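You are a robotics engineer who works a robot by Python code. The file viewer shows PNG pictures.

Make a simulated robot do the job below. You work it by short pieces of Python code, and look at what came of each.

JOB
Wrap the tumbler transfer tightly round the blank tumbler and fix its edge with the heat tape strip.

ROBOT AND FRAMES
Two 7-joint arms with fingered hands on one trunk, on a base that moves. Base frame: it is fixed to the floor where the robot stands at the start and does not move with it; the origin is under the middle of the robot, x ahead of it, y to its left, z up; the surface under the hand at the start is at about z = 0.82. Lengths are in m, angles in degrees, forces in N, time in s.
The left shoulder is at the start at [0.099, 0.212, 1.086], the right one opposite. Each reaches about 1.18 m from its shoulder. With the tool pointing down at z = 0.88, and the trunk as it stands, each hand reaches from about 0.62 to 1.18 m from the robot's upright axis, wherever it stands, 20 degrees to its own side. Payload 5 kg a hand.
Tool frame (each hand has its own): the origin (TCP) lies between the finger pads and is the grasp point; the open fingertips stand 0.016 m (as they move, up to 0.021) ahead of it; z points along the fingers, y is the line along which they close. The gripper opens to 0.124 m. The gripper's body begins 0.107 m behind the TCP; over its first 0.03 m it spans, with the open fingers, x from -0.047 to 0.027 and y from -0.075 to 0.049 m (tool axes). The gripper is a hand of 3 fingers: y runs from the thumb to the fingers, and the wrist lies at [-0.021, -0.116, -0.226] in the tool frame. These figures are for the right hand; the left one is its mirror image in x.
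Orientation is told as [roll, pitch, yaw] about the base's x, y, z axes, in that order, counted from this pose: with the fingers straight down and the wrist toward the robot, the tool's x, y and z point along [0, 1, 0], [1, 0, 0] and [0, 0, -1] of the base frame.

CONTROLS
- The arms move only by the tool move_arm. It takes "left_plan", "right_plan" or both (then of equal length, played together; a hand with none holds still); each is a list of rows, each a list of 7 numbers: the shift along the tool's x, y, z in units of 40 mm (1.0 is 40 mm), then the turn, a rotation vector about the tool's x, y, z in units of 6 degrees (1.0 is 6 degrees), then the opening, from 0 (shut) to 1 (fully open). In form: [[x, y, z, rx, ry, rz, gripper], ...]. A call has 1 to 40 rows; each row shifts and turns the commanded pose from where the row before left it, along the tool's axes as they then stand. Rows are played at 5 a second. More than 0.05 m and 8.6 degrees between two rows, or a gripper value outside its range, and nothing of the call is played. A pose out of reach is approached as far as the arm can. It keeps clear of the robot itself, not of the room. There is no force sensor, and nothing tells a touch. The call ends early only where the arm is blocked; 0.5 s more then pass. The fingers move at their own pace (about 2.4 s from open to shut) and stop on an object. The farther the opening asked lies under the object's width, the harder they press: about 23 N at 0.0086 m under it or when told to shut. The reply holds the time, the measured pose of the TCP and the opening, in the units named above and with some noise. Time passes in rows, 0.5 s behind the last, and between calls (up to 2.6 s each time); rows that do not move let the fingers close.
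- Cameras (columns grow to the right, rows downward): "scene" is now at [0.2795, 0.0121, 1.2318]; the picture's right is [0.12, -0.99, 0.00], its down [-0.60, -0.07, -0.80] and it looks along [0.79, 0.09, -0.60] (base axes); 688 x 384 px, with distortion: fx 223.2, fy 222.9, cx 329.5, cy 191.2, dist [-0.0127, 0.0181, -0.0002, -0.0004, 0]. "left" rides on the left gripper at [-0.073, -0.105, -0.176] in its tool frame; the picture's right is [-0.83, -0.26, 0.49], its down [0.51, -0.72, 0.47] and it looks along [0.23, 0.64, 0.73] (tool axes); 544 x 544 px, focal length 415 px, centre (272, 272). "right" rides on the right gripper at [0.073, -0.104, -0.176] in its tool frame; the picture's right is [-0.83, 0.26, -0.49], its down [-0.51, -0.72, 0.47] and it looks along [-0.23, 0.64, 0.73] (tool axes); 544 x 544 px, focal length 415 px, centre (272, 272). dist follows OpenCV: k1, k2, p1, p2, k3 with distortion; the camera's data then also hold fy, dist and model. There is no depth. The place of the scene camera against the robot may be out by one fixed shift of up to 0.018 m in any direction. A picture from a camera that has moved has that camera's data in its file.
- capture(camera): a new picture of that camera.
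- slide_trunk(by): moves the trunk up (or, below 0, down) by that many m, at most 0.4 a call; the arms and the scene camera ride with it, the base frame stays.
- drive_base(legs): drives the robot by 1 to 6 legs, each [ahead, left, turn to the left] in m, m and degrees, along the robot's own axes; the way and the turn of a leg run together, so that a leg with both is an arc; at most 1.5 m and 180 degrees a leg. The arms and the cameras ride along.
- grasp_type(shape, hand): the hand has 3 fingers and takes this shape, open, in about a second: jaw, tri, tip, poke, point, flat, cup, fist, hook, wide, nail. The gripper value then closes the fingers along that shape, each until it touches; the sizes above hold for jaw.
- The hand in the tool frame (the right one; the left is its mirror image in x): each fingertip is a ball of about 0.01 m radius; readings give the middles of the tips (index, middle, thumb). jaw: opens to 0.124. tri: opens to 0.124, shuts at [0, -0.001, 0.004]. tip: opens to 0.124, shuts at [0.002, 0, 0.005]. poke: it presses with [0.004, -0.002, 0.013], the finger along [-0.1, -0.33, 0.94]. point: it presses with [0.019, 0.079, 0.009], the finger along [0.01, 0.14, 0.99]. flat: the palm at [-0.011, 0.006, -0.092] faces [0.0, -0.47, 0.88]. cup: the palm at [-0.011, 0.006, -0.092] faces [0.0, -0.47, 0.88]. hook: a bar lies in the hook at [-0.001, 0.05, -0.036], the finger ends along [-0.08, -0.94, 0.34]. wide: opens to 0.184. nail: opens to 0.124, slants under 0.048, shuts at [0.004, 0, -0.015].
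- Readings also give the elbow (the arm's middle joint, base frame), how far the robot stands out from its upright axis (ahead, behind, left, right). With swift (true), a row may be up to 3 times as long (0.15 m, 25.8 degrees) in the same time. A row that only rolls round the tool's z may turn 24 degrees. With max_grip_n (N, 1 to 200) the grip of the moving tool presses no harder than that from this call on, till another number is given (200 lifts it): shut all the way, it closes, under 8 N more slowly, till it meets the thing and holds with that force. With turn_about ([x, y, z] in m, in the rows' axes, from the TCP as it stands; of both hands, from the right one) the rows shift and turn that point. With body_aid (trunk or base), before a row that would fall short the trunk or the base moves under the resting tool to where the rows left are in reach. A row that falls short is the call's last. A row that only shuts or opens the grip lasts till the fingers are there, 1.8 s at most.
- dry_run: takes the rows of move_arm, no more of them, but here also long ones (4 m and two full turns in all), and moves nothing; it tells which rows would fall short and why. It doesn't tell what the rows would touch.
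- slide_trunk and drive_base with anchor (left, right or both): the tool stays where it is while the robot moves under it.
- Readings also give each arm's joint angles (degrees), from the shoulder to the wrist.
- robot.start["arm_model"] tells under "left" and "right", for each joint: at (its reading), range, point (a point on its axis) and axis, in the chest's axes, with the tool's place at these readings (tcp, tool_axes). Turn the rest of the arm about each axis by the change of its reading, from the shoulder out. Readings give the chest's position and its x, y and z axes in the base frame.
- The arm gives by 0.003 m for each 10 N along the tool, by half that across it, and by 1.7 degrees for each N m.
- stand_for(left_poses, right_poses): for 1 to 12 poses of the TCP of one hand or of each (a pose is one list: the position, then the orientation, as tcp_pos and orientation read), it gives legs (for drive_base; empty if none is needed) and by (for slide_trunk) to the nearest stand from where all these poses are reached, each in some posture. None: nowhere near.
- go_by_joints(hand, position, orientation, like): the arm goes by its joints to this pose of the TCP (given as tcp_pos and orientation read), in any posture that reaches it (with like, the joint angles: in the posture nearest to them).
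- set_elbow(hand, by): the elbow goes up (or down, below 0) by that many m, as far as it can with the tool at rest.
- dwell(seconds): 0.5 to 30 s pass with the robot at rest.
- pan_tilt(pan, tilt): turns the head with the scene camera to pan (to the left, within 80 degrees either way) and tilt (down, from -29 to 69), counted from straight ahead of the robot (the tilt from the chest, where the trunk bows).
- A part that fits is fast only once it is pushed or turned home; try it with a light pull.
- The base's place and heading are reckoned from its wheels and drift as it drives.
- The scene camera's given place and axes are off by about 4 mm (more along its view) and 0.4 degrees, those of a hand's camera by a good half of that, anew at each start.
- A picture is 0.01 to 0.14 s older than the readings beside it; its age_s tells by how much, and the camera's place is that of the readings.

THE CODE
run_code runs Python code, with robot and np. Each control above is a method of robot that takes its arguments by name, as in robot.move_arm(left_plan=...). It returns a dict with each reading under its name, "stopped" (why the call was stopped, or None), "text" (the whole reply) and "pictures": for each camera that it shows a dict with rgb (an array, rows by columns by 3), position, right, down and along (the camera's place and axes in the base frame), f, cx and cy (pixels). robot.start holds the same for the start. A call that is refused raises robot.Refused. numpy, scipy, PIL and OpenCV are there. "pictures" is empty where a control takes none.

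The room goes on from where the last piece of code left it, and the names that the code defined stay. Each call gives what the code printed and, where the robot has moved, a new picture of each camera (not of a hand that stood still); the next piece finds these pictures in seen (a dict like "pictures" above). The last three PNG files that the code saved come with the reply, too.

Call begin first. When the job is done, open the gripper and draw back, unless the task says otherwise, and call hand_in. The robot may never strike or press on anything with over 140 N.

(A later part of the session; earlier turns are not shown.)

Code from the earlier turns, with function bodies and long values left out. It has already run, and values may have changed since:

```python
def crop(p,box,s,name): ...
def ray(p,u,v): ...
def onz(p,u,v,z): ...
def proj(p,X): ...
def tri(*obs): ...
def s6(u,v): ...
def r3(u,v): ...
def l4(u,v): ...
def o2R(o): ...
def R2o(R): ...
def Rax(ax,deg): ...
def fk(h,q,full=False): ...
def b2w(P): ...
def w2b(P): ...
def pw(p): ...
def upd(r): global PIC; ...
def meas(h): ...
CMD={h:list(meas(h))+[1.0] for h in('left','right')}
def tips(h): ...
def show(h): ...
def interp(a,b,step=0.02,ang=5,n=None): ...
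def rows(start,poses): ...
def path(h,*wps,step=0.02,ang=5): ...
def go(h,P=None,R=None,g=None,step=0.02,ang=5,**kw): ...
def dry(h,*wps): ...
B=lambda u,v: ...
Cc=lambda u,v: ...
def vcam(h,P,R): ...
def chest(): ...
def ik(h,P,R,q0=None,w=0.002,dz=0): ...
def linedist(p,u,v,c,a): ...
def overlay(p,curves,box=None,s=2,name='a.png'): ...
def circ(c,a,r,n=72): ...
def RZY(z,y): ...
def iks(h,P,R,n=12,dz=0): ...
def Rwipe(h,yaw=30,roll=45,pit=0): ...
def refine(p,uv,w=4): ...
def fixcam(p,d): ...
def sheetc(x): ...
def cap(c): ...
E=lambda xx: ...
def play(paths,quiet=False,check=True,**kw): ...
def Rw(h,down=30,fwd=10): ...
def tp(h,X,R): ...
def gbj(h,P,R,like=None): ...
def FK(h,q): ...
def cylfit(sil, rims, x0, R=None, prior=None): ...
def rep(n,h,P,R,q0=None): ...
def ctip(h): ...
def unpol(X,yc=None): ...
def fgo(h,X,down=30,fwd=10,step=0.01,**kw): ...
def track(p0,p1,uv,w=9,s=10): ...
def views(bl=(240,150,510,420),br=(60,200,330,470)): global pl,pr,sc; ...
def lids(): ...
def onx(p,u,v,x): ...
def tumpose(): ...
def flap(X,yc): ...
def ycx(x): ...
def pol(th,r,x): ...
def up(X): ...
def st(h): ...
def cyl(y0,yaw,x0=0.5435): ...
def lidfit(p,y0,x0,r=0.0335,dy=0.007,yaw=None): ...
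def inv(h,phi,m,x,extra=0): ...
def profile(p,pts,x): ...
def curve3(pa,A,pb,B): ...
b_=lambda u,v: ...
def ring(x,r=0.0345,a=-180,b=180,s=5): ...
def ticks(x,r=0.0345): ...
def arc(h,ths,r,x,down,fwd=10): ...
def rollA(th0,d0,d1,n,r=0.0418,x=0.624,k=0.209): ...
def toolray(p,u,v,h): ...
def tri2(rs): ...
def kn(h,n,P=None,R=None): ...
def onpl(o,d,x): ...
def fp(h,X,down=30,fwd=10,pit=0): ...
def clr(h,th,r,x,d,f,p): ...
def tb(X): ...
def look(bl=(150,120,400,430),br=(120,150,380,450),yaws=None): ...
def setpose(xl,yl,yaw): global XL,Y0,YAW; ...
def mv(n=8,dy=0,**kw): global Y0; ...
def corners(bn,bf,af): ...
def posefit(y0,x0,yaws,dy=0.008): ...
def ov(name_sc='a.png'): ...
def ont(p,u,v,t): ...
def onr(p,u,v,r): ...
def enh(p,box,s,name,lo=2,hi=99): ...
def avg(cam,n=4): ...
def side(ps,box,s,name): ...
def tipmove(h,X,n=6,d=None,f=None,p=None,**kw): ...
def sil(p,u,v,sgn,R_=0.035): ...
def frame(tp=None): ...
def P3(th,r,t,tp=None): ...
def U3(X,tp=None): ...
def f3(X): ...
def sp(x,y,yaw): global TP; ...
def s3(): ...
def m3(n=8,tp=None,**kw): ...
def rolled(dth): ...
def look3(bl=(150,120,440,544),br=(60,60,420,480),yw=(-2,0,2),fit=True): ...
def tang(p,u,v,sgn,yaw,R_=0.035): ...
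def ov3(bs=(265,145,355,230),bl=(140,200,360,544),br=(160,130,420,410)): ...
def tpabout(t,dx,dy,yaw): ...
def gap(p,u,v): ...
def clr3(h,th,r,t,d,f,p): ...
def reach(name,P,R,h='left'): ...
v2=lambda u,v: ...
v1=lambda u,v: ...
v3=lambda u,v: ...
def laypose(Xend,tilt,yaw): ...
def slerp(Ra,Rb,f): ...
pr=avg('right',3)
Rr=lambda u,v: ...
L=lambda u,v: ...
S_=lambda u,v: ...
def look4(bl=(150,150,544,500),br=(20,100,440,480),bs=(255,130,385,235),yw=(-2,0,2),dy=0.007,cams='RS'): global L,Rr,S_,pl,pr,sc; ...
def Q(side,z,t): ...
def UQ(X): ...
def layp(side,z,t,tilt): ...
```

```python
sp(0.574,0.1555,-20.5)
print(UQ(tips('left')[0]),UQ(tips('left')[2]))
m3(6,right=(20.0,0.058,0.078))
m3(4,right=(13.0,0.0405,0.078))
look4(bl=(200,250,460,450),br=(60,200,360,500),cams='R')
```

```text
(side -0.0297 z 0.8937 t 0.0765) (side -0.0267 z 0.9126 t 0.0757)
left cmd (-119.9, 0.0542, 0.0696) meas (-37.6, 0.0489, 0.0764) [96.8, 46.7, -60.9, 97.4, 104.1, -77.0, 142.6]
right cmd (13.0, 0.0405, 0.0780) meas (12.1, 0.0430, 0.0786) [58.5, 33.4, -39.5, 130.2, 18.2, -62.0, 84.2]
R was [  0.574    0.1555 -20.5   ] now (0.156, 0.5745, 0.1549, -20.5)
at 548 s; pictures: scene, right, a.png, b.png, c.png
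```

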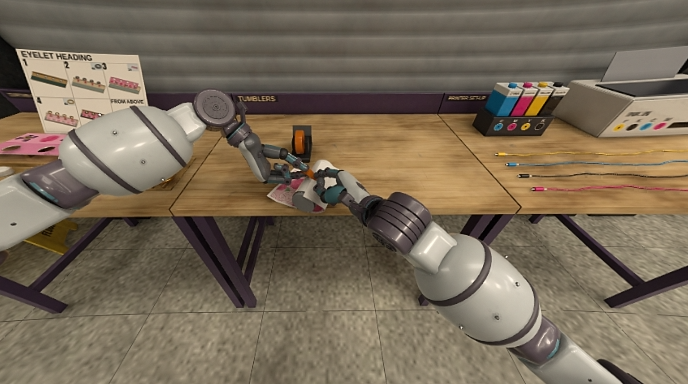

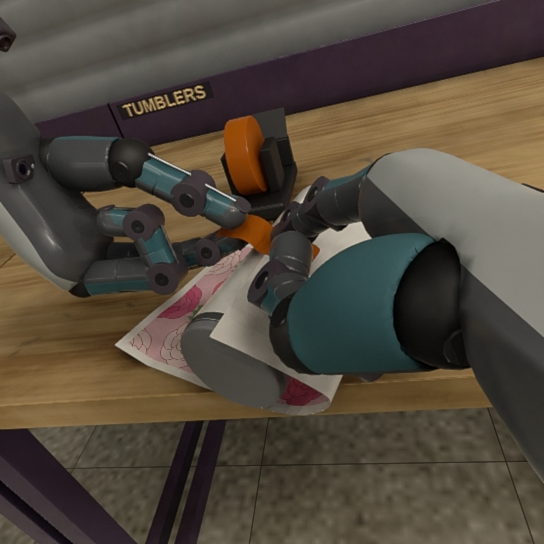

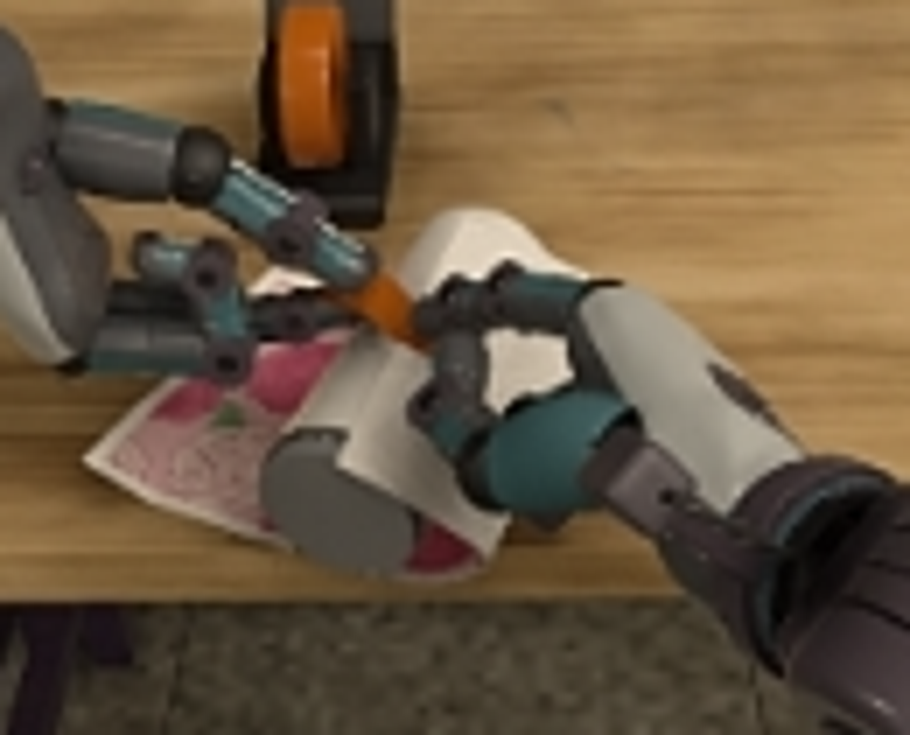

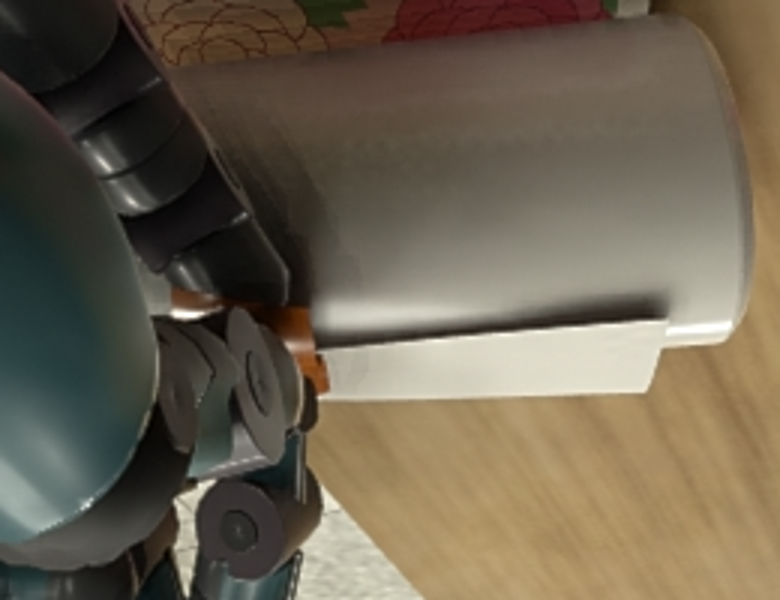

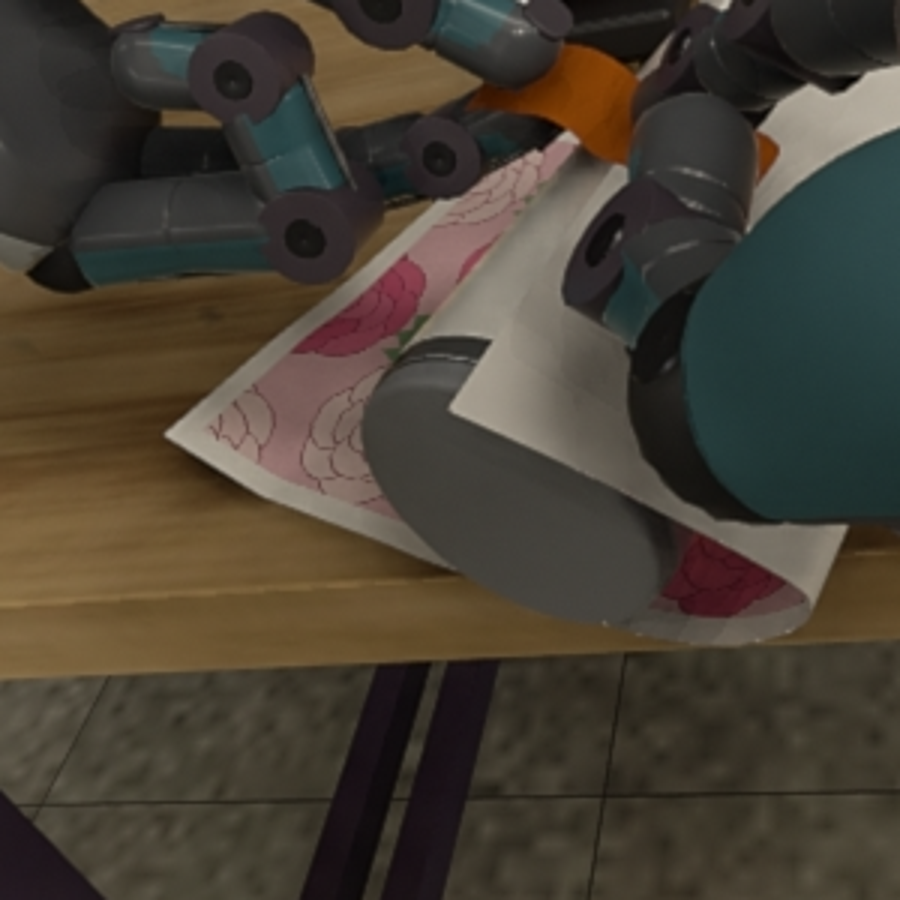

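```python
m3(3,right=(15.0,0.058,0.078))
m3(8,right=(55.0,0.088,0.085))
X=Q(0.085,0.872,0.085);print(f3(X))
u=U3(X);m3(5,right=(u[0],u[1],u[2]))
w=layp(-0.022,0.930,0.0756,24)
play({'left':path('left',w,step=0.006,ang=3)},quiet=True)
look4(bl=(100,100,544,500),br=(0,150,360,500),cams='R')
```

```text
(78.6, 0.0867, 0.0850)
left cmd (-83.1, 0.0639, 0.0712) meas (-22.4, 0.0699, 0.0791) [106.0, 44.9, -66.5, 102.3, 92.7, -84.0, 153.6]
right cmd (78.6, 0.0867, 0.0850) meas (79.4, 0.0865, 0.0850) [51.3, 43.4, -34.0, 132.6, 22.9, -53.7, 83.4]
R was [  0.574    0.1555 -20.5   ] now (0.148, 0.578, 0.1617, -18.5)
at 554 s; pictures: scene, right, left, a.png, b.png, c.png
```

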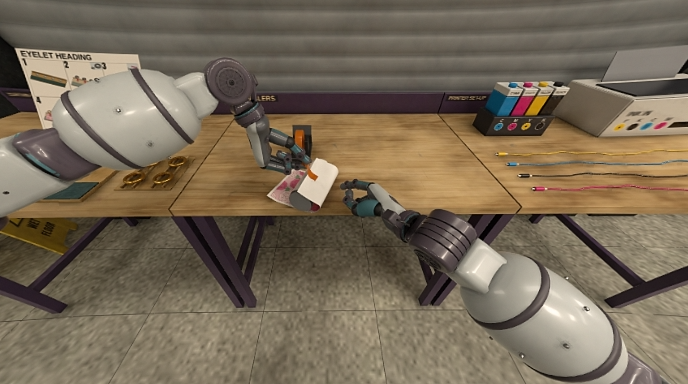

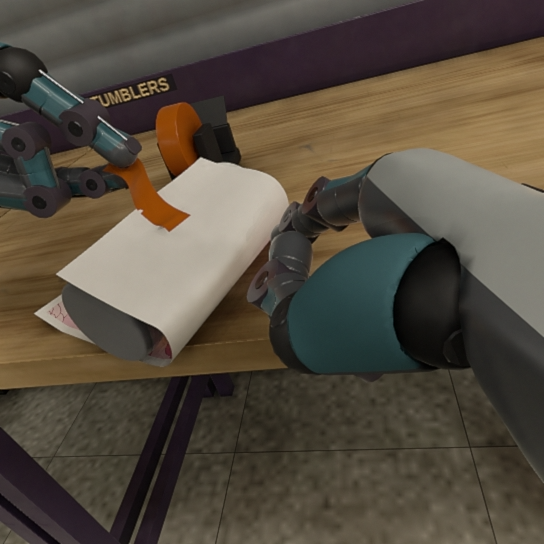

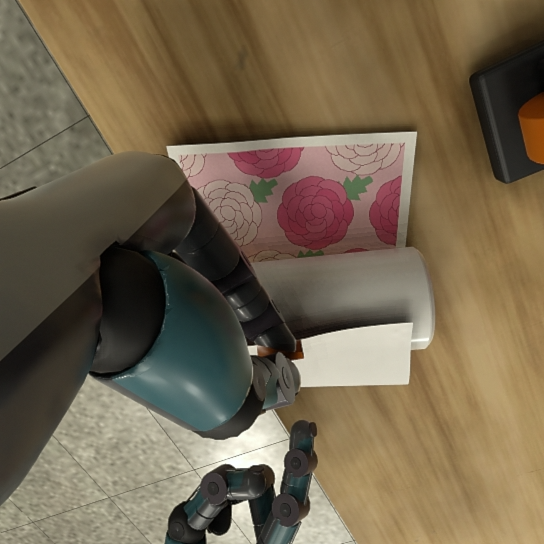

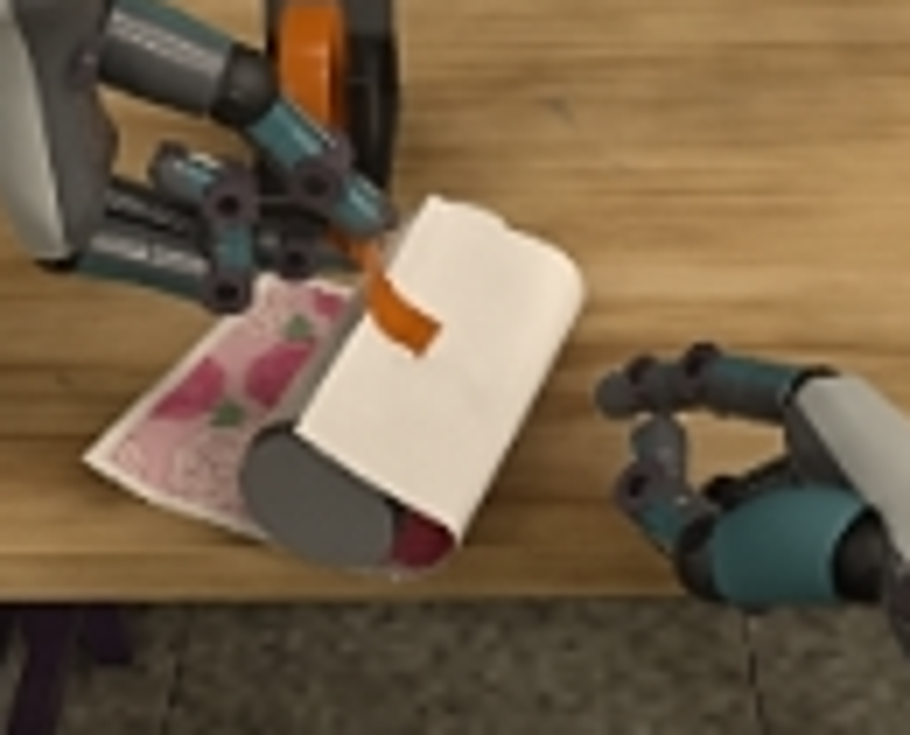

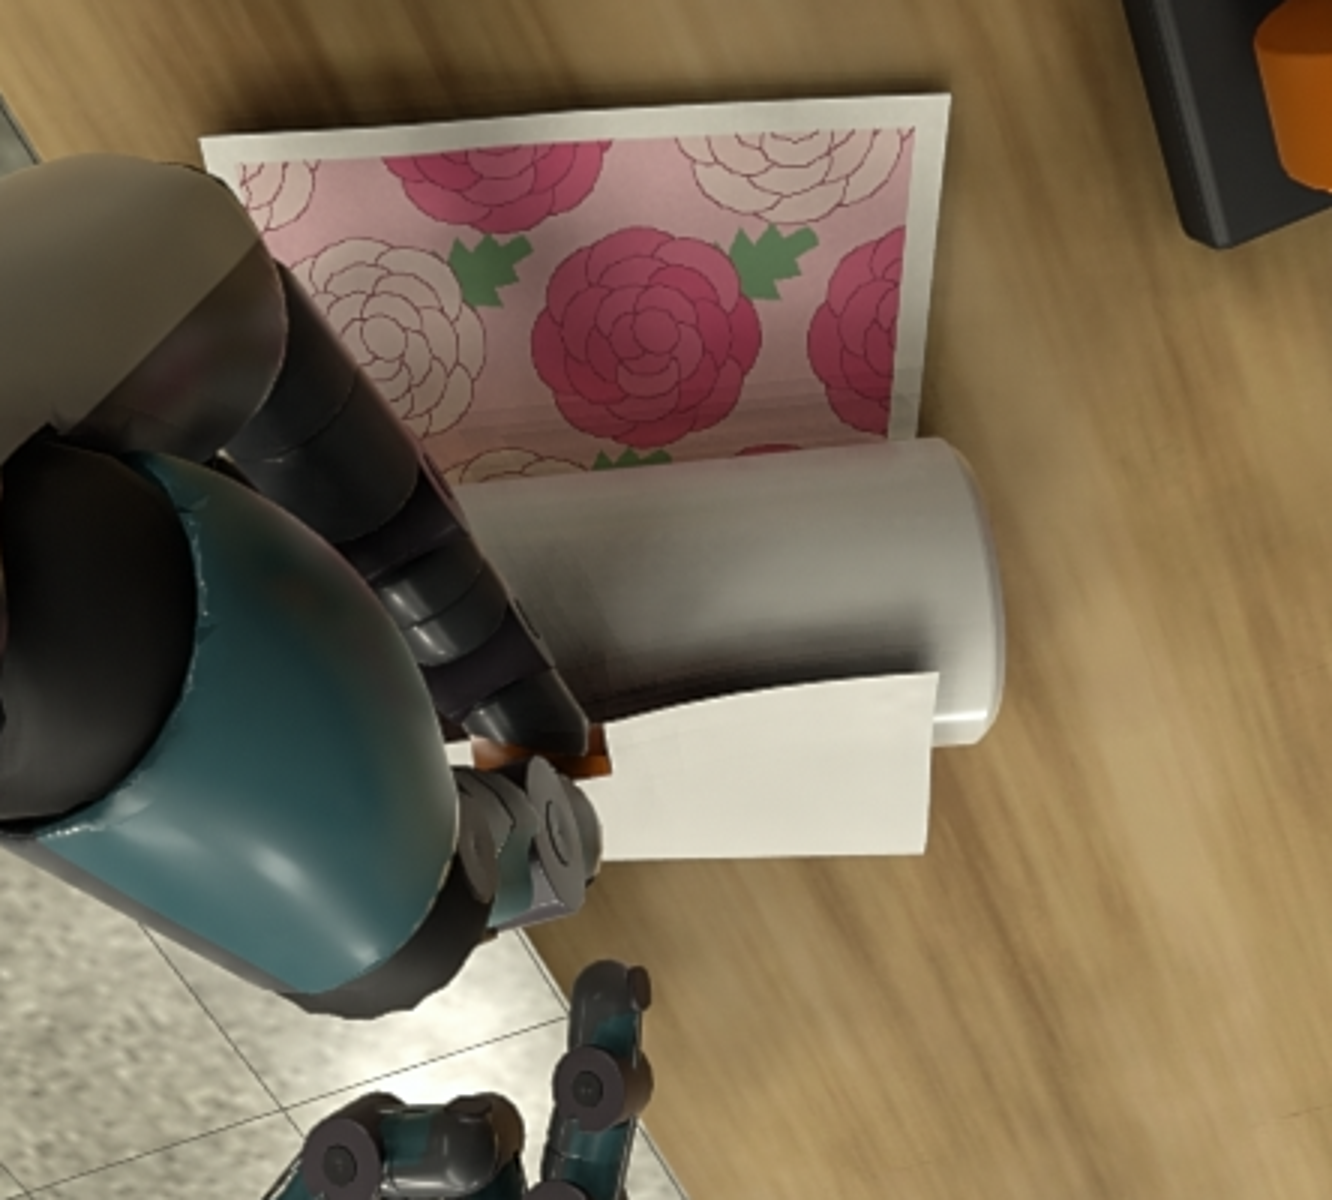

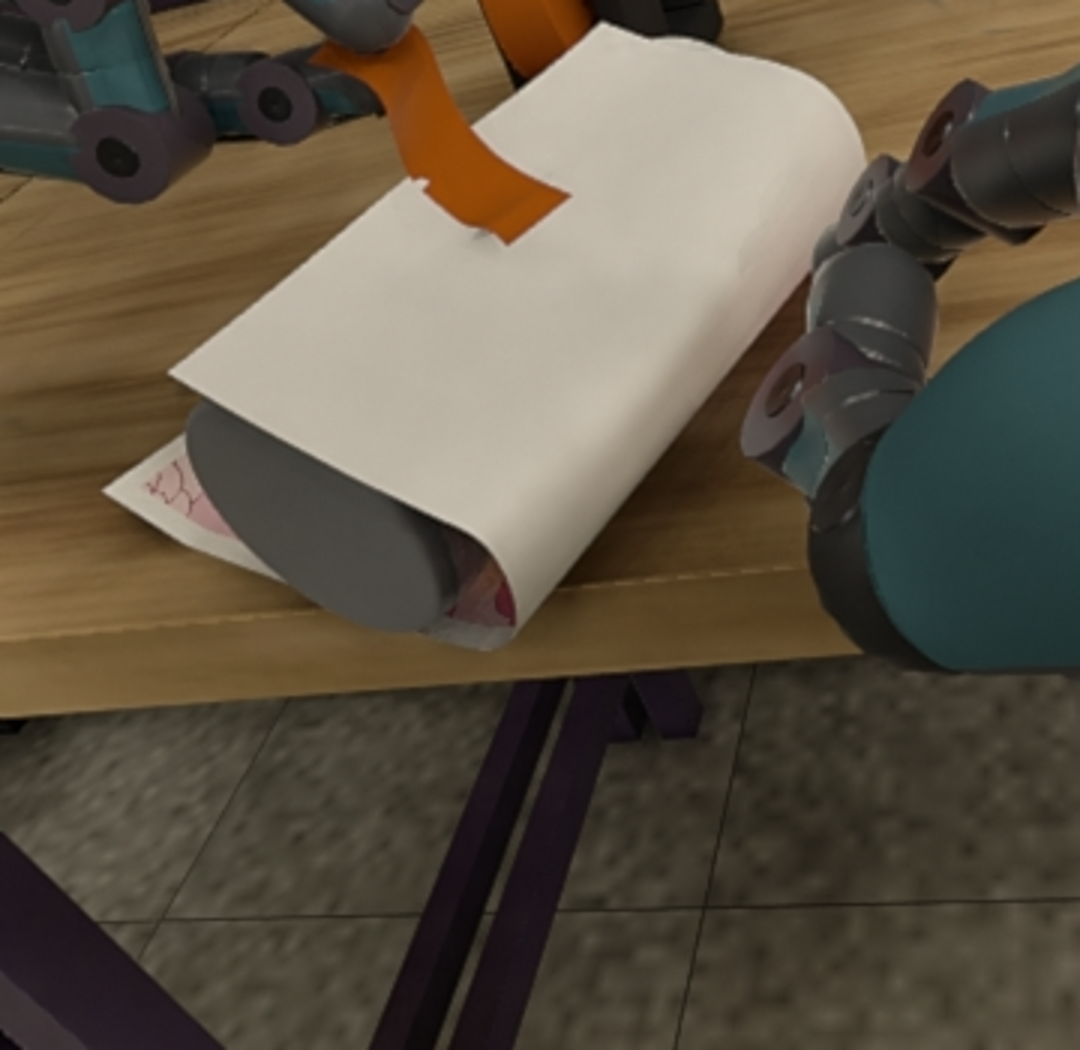

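```python
P,R,g=CMD['left']
play({'left':[[P,R,0.06],[P,R,0.12],[P,R,0.18],[P,R,0.18]]},quiet=True)
look4(bl=(100,100,544,500),br=(0,100,400,500),cams='RS',dy=0.015)
```

```text
left cmd (-83.1, 0.0639, 0.0712) meas (-28.1, 0.0621, 0.0744) [106.0, 44.8, -66.5, 102.3, 92.7, -84.0, 153.6]
right cmd (78.6, 0.0867, 0.0850) meas (79.4, 0.0864, 0.0849) [51.3, 43.4, -34.0, 132.6, 22.9, -53.7, 83.4]
R was [  0.574    0.1555 -20.5   ] now (0.151, 0.577, 0.1593, -18.5)
S was [  0.574    0.1555 -20.5   ] now (0.061, 0.577, 0.1605, -20.5)
at 555 s; pictures: scene, left, a.png, b.png, c.png
```

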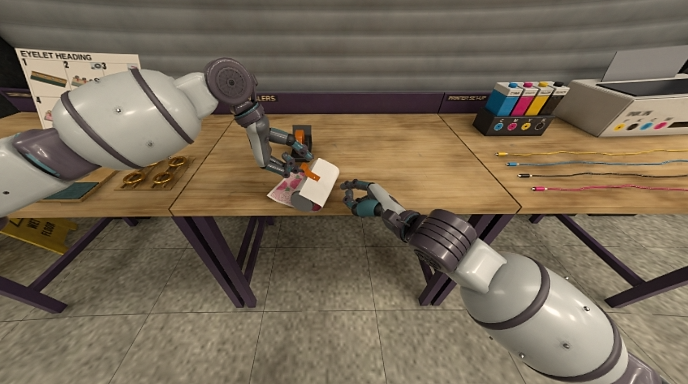

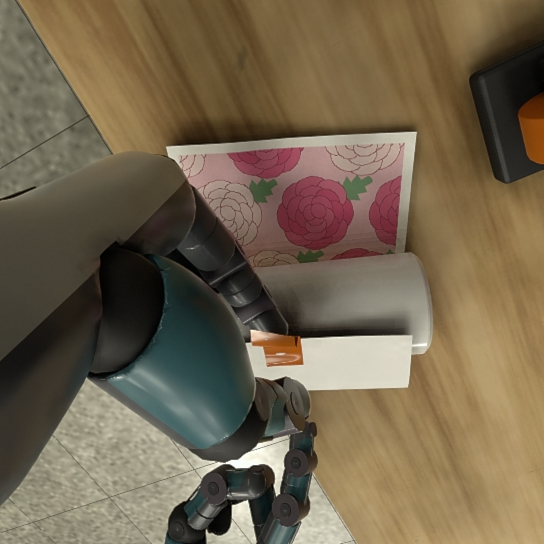

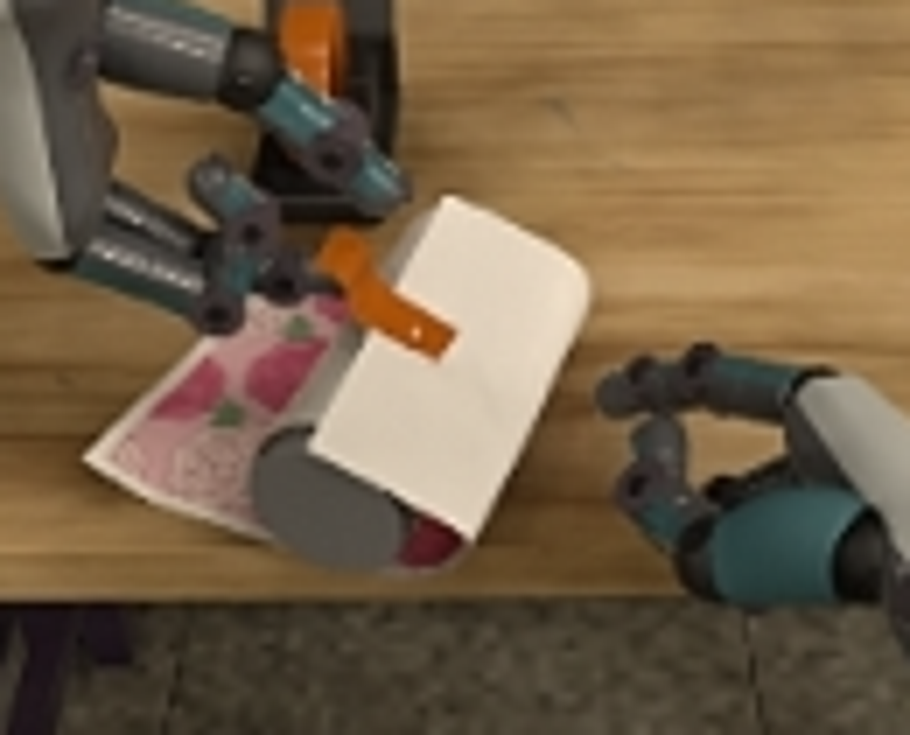

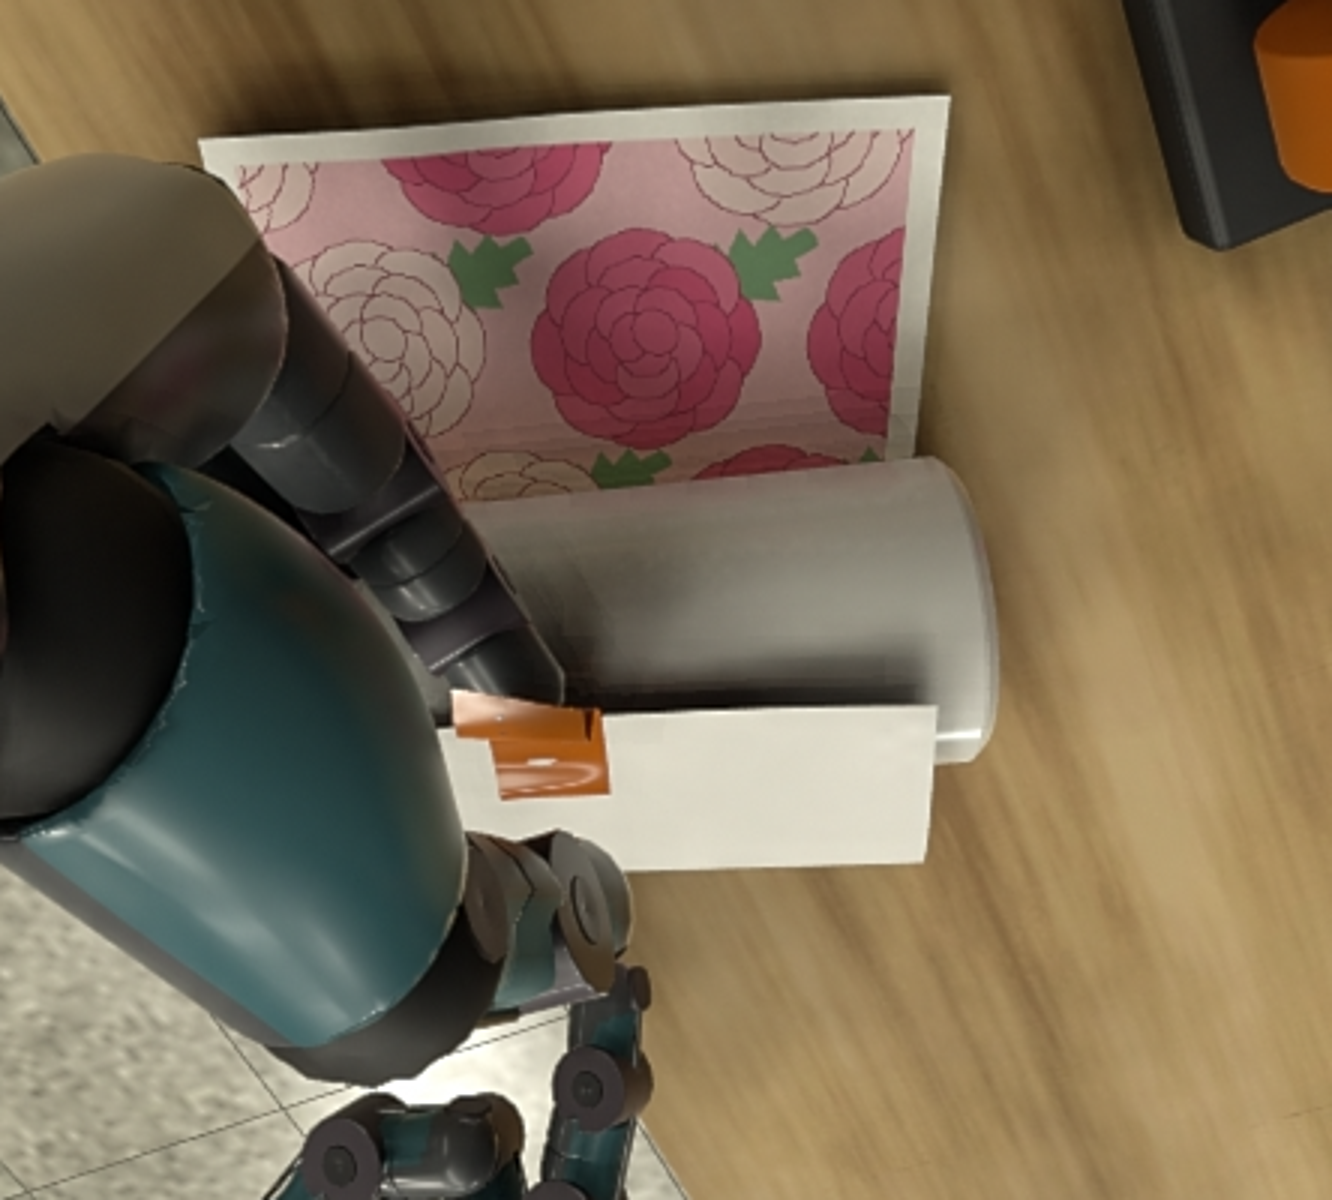

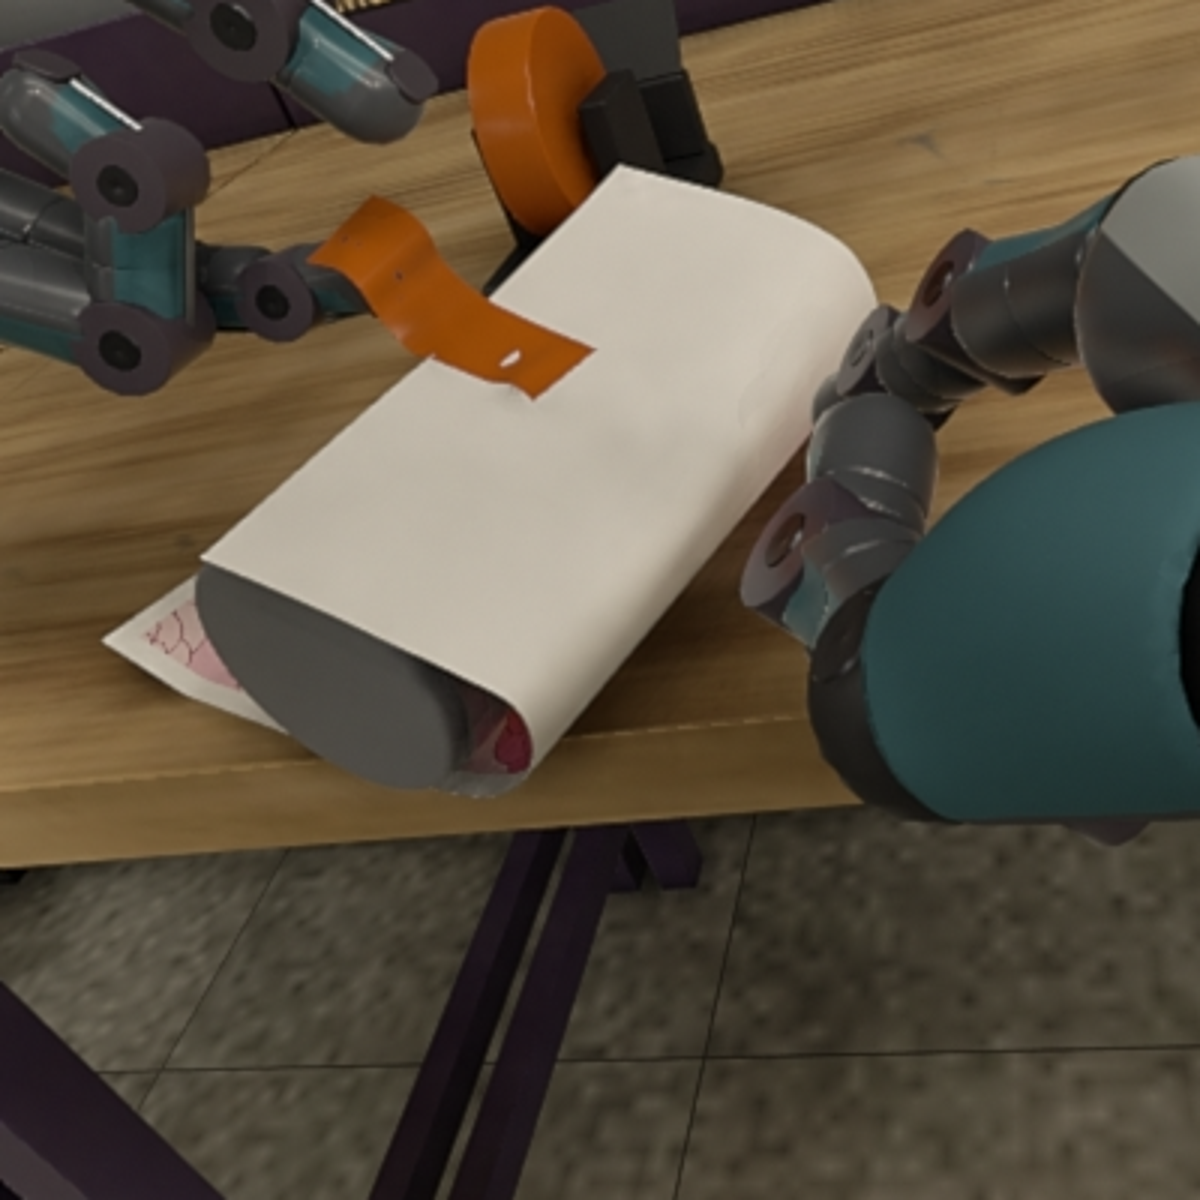

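```python
a1=tang(*L(470,502),-1,-20,0.034);a2=tang(*L(890,460),-1,-20,0.034);print(a1,a2,np.degrees(np.arctan2(*(a2-a1)[::-1])))
sp(0.5765,0.1595,-20)
for nm,obs in [('tape end near',[Rr(533,400),S_(438,362),L(502,800)]),('tape end far',[Rr(596,350),S_(457,333),L(610,793)]),('B near',[Rr(202,557),S_(308,452)]),('B far',[Rr(619,165),L(937,706)]),('tab near',[Rr(307,262),L(452,690)]),('tab far',[Rr(372,196),L(590,710)]),('A near',[Rr(103,641),L(200,140)])]:
    X,e=tri(*obs);print(nm,UQ(X),f3(X),e,X.round(3))
A1=tri(Rr(103,641),L(200,140))[0];A2=onz(*L(950,96),0.824);print(A2.round(4),UQ(A2),np.degrees(np.arctan2(*(A2-A1)[1::-1])))
print([UQ(x) for x in tips('left')])
```

```text
[0.6359 0.1416] [0.7272 0.1105] -18.810653467578813
tape end near (side 0.0208 z 0.8825 t 0.0664) (36.9, 0.0346, 0.0664) [0.0005, 0.0003, 0.0008] [0.632 0.117 0.882]
tape end far (side 0.0209 z 0.8809 t 0.0899) (38.8, 0.0334, 0.0899) [0.001, 0.0011, 0.0001] [0.654 0.109 0.881]
B near (side -0.0007 z 0.8920 t -0.0061) (-1.1, 0.0372, -0.0061) [0.001, 0.001] [0.571 0.162 0.892]
B far (side -0.0092 z 0.9007 t 0.1553) (-11.4, 0.0468, 0.1553) [0.0005, 0.0005] [0.726 0.115 0.901]
tab near (side -0.0306 z 0.9181 t 0.0658) (-25.8, 0.0703, 0.0658) [0.0008, 0.0008] [0.649 0.166 0.918]
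tab far (side -0.0284 z 0.9234 t 0.0899) (-22.5, 0.0742, 0.0899) [0.0001, 0.0001] [0.671 0.155 0.923]
A near (side -0.1211 z 0.8329 t 0.0131) (-100.2, 0.1231, 0.0131) [0.0001, 0.0001] [0.63  0.269 0.833]
[0.7783 0.2056 0.824 ] (side -0.1123 z 0.8240 t 0.1739) -23.11606943882577
['(side -0.0240 z 0.9096 t 0.0737)', '(side -0.0546 z 0.9627 t 0.0429)', '(side -0.0065 z 0.9468 t 0.0823)']
at 555 s; pictures: none, as the robot has not moved
```

```python
sp(0.5765,0.1595,-19.3)
m3(10,right=(45.0,0.072,0.078))
m3(6,right=(16.0,0.056,0.078))
P,R,g=CMD['left'];c_,a_,s_=frame()
go('left',P+np.array([0,0,-0.005])-0.002*s_,step=0.003,quiet=True)
m3(5,right=(5.0,0.0400,0.078))
look4(bl=(150,200,460,450),br=(60,150,360,450),cams='R')
```

```text
left cmd (-87.4, 0.0594, 0.0714) meas (-26.0, 0.0564, 0.0739) [105.5, 45.0, -66.5, 102.3, 92.5, -83.7, 153.3]
right cmd (5.0, 0.0400, 0.0780) meas (5.2, 0.0421, 0.0778) [59.1, 31.7, -39.9, 129.3, 17.7, -62.6, 83.8]
R was [  0.5765   0.1595 -19.3   ] now (0.162, 0.5735, 0.1581, -19.3)
at 562 s; pictures: scene, right, left, a.png, b.png, c.png
```

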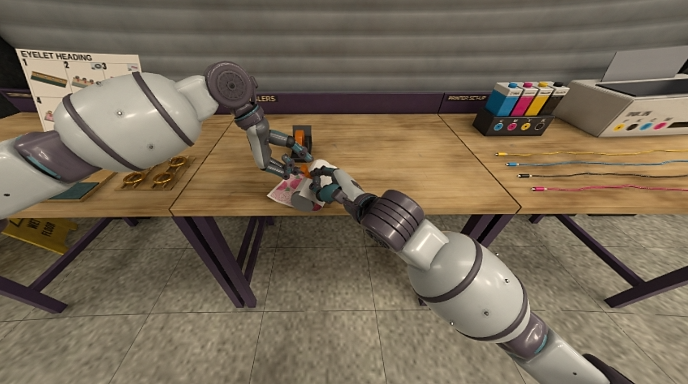

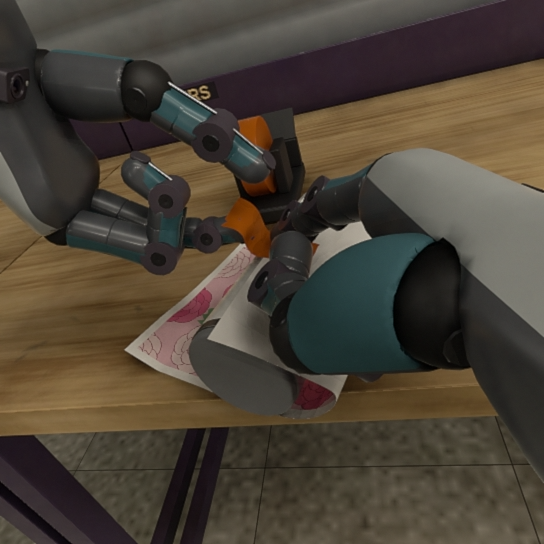

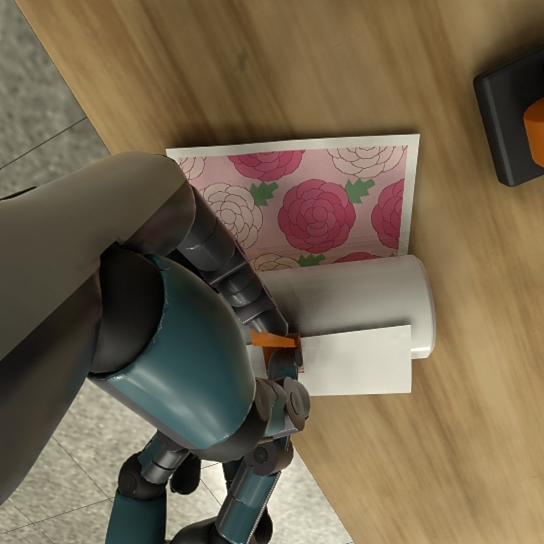

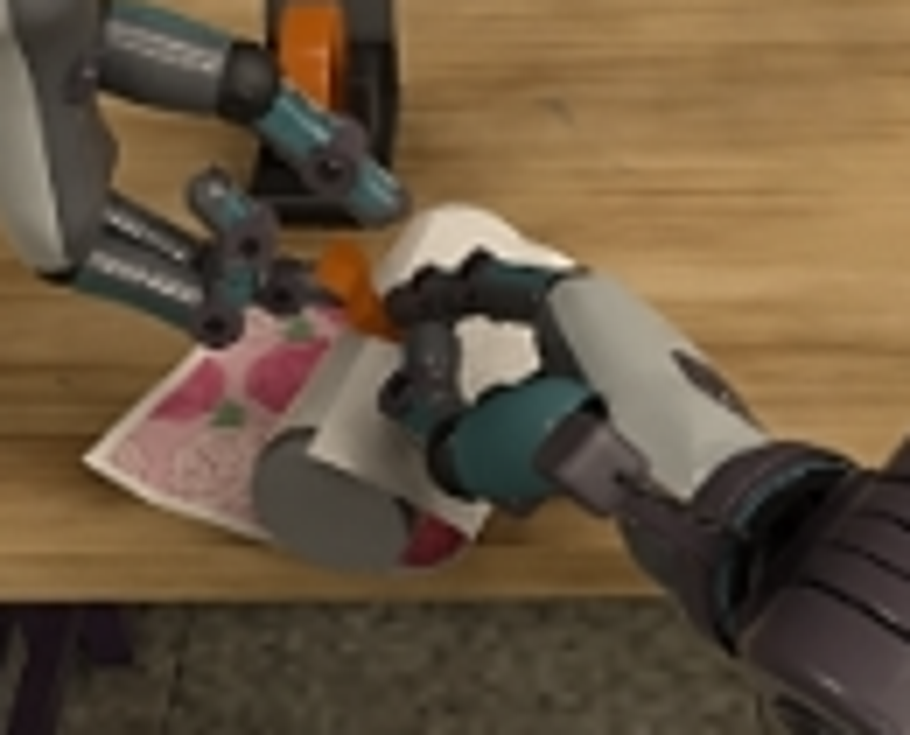

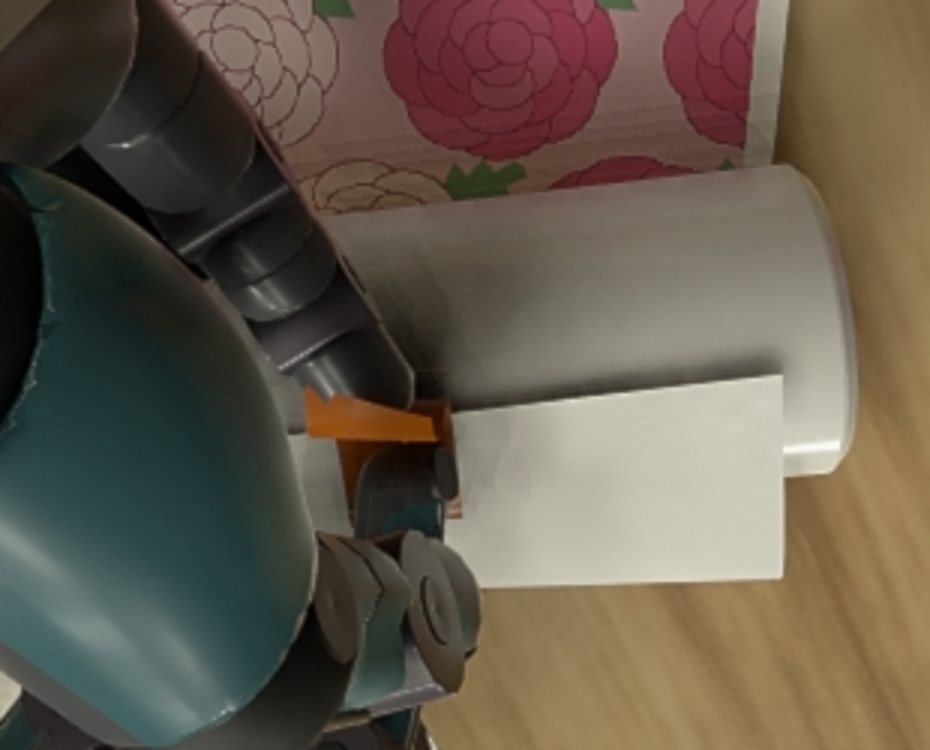

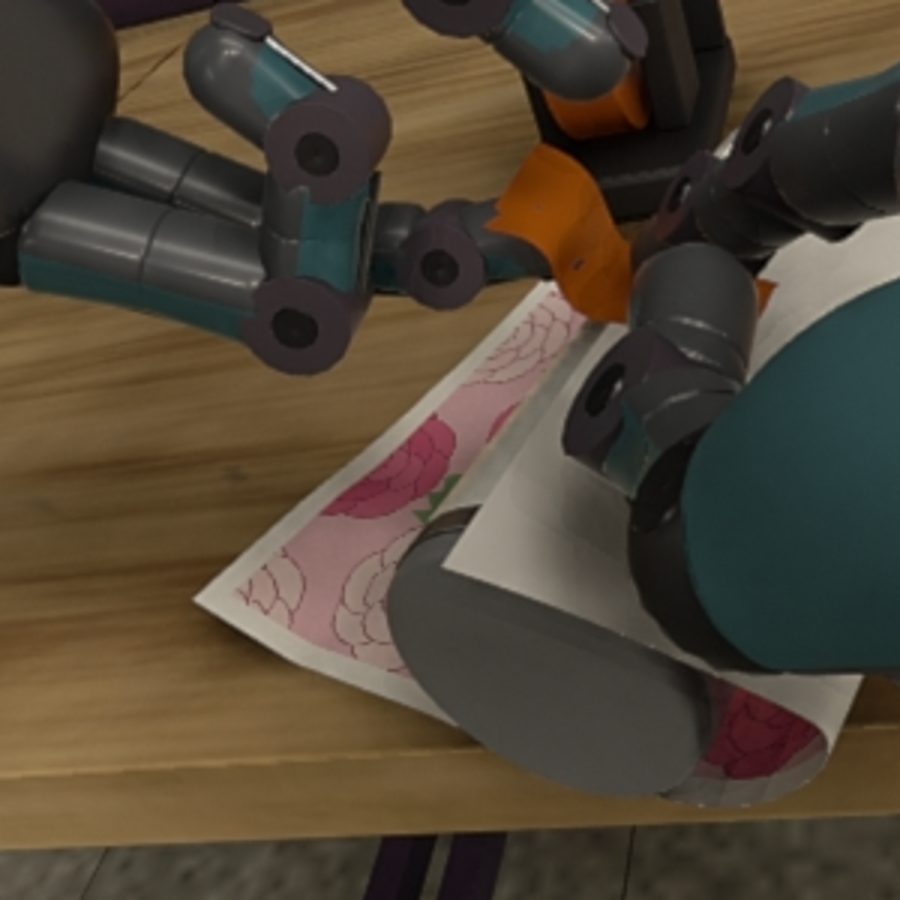

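```python
P,R,g=CMD['left'];c_,a_,s_=frame()
go('left',P-0.012*s_+np.array([0,0,0.001]),step=0.002,quiet=True)
look4(bl=(150,200,460,450),br=(60,150,360,450),cams='R')
```

```text
left cmd (-87.1, 0.0714, 0.0714) meas (-37.8, 0.0619, 0.0735) [105.4, 45.6, -66.2, 101.5, 92.9, -84.0, 151.9]
right cmd (5.0, 0.0400, 0.0780) meas (4.9, 0.0420, 0.0775) [59.1, 31.7, -39.9, 129.2, 17.6, -62.5, 83.7]
R was [  0.5765   0.1595 -19.3   ] now (0.162, 0.573, 0.1581, -19.3)
at 563 s; pictures: scene, right, left, a.png, b.png, c.png
```

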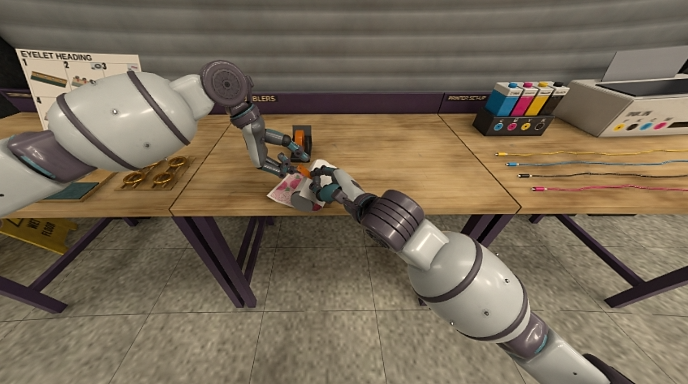

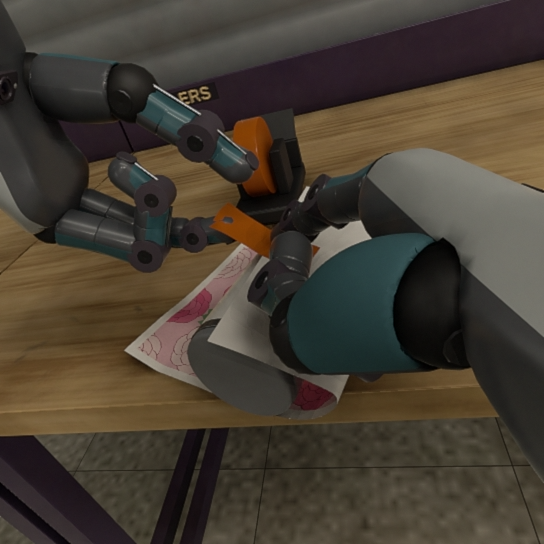

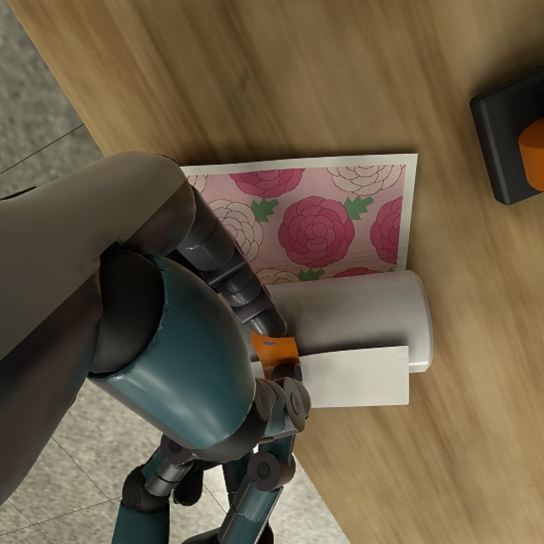

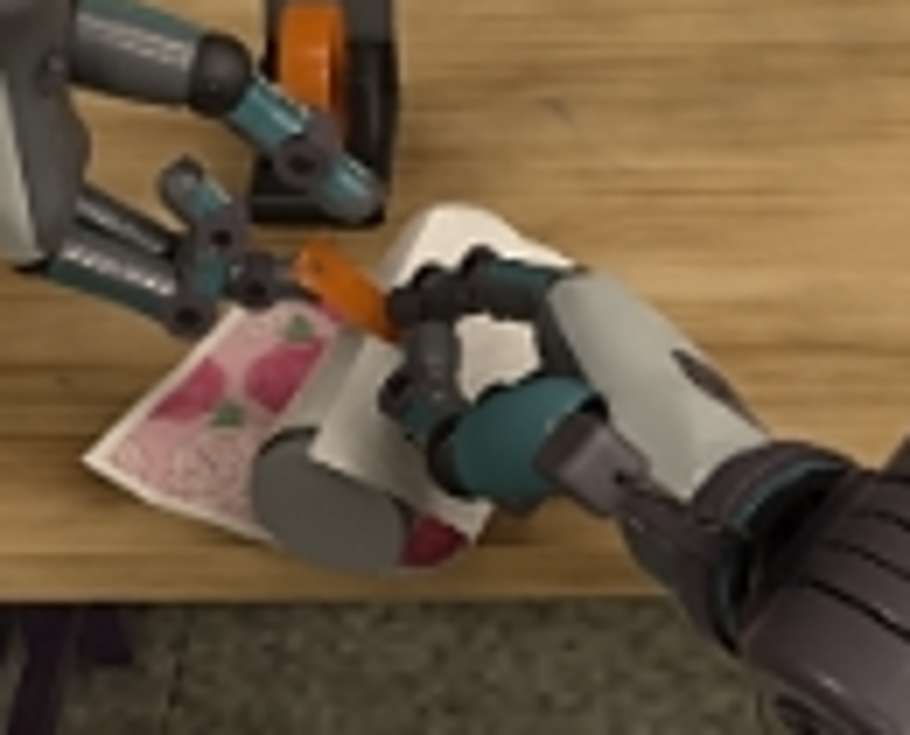

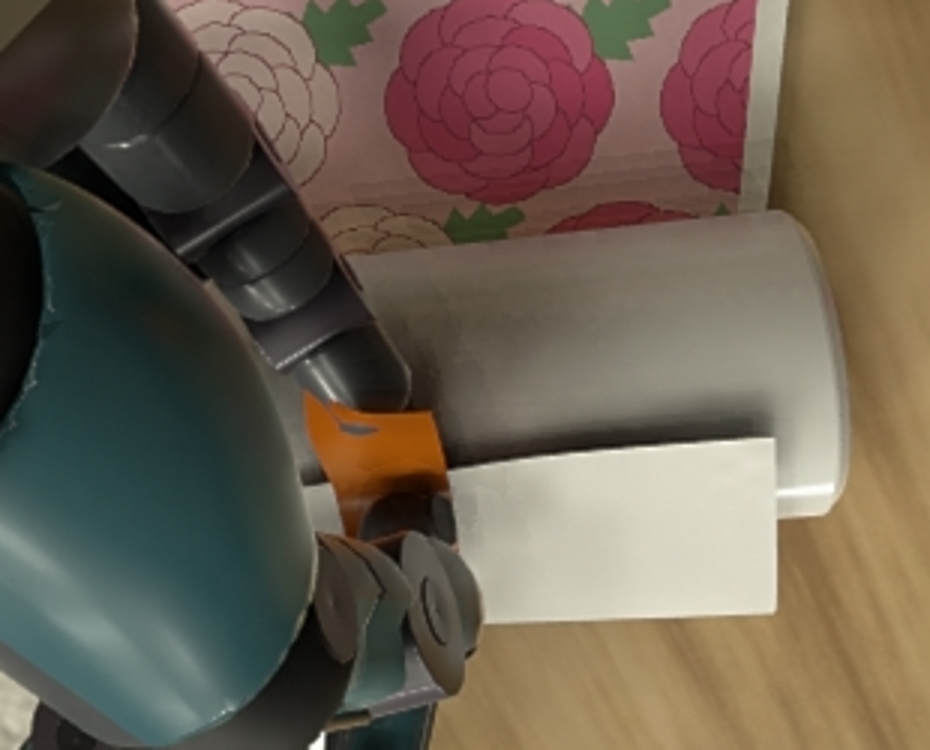

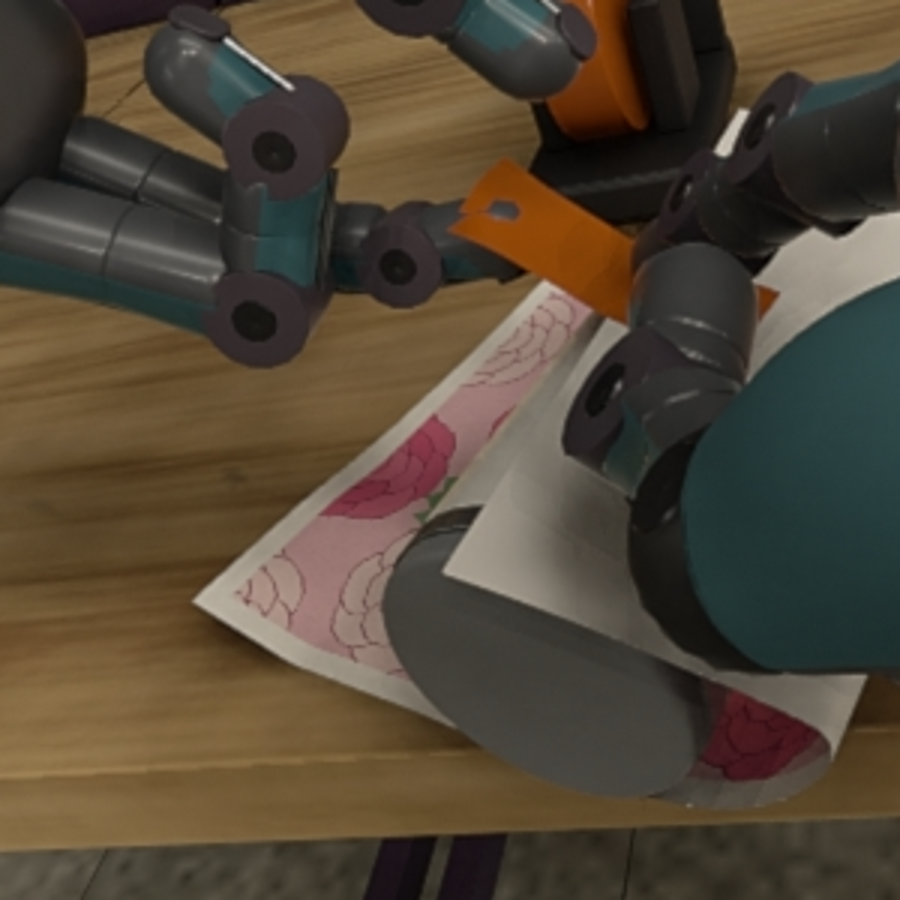

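```python
P,R,g=CMD['left'];c_,a_,s_=frame()
go('left',P-0.010*s_,step=0.002,quiet=True)
look4(bl=(150,200,460,450),br=(60,150,360,450),cams='R')
```

```text
left cmd (-87.4, 0.0814, 0.0714) meas (-43.7, 0.0688, 0.0727) [105.3, 46.3, -65.8, 101.1, 93.2, -84.2, 150.9]
right cmd (5.0, 0.0400, 0.0780) meas (4.7, 0.0426, 0.0783) [59.1, 31.8, -39.9, 129.3, 17.6, -62.5, 83.7]
R was [  0.5765   0.1595 -19.3   ] now (0.158, 0.576, 0.1597, -17.3)
at 565 s; pictures: scene, right, left, a.png, b.png, c.png
```

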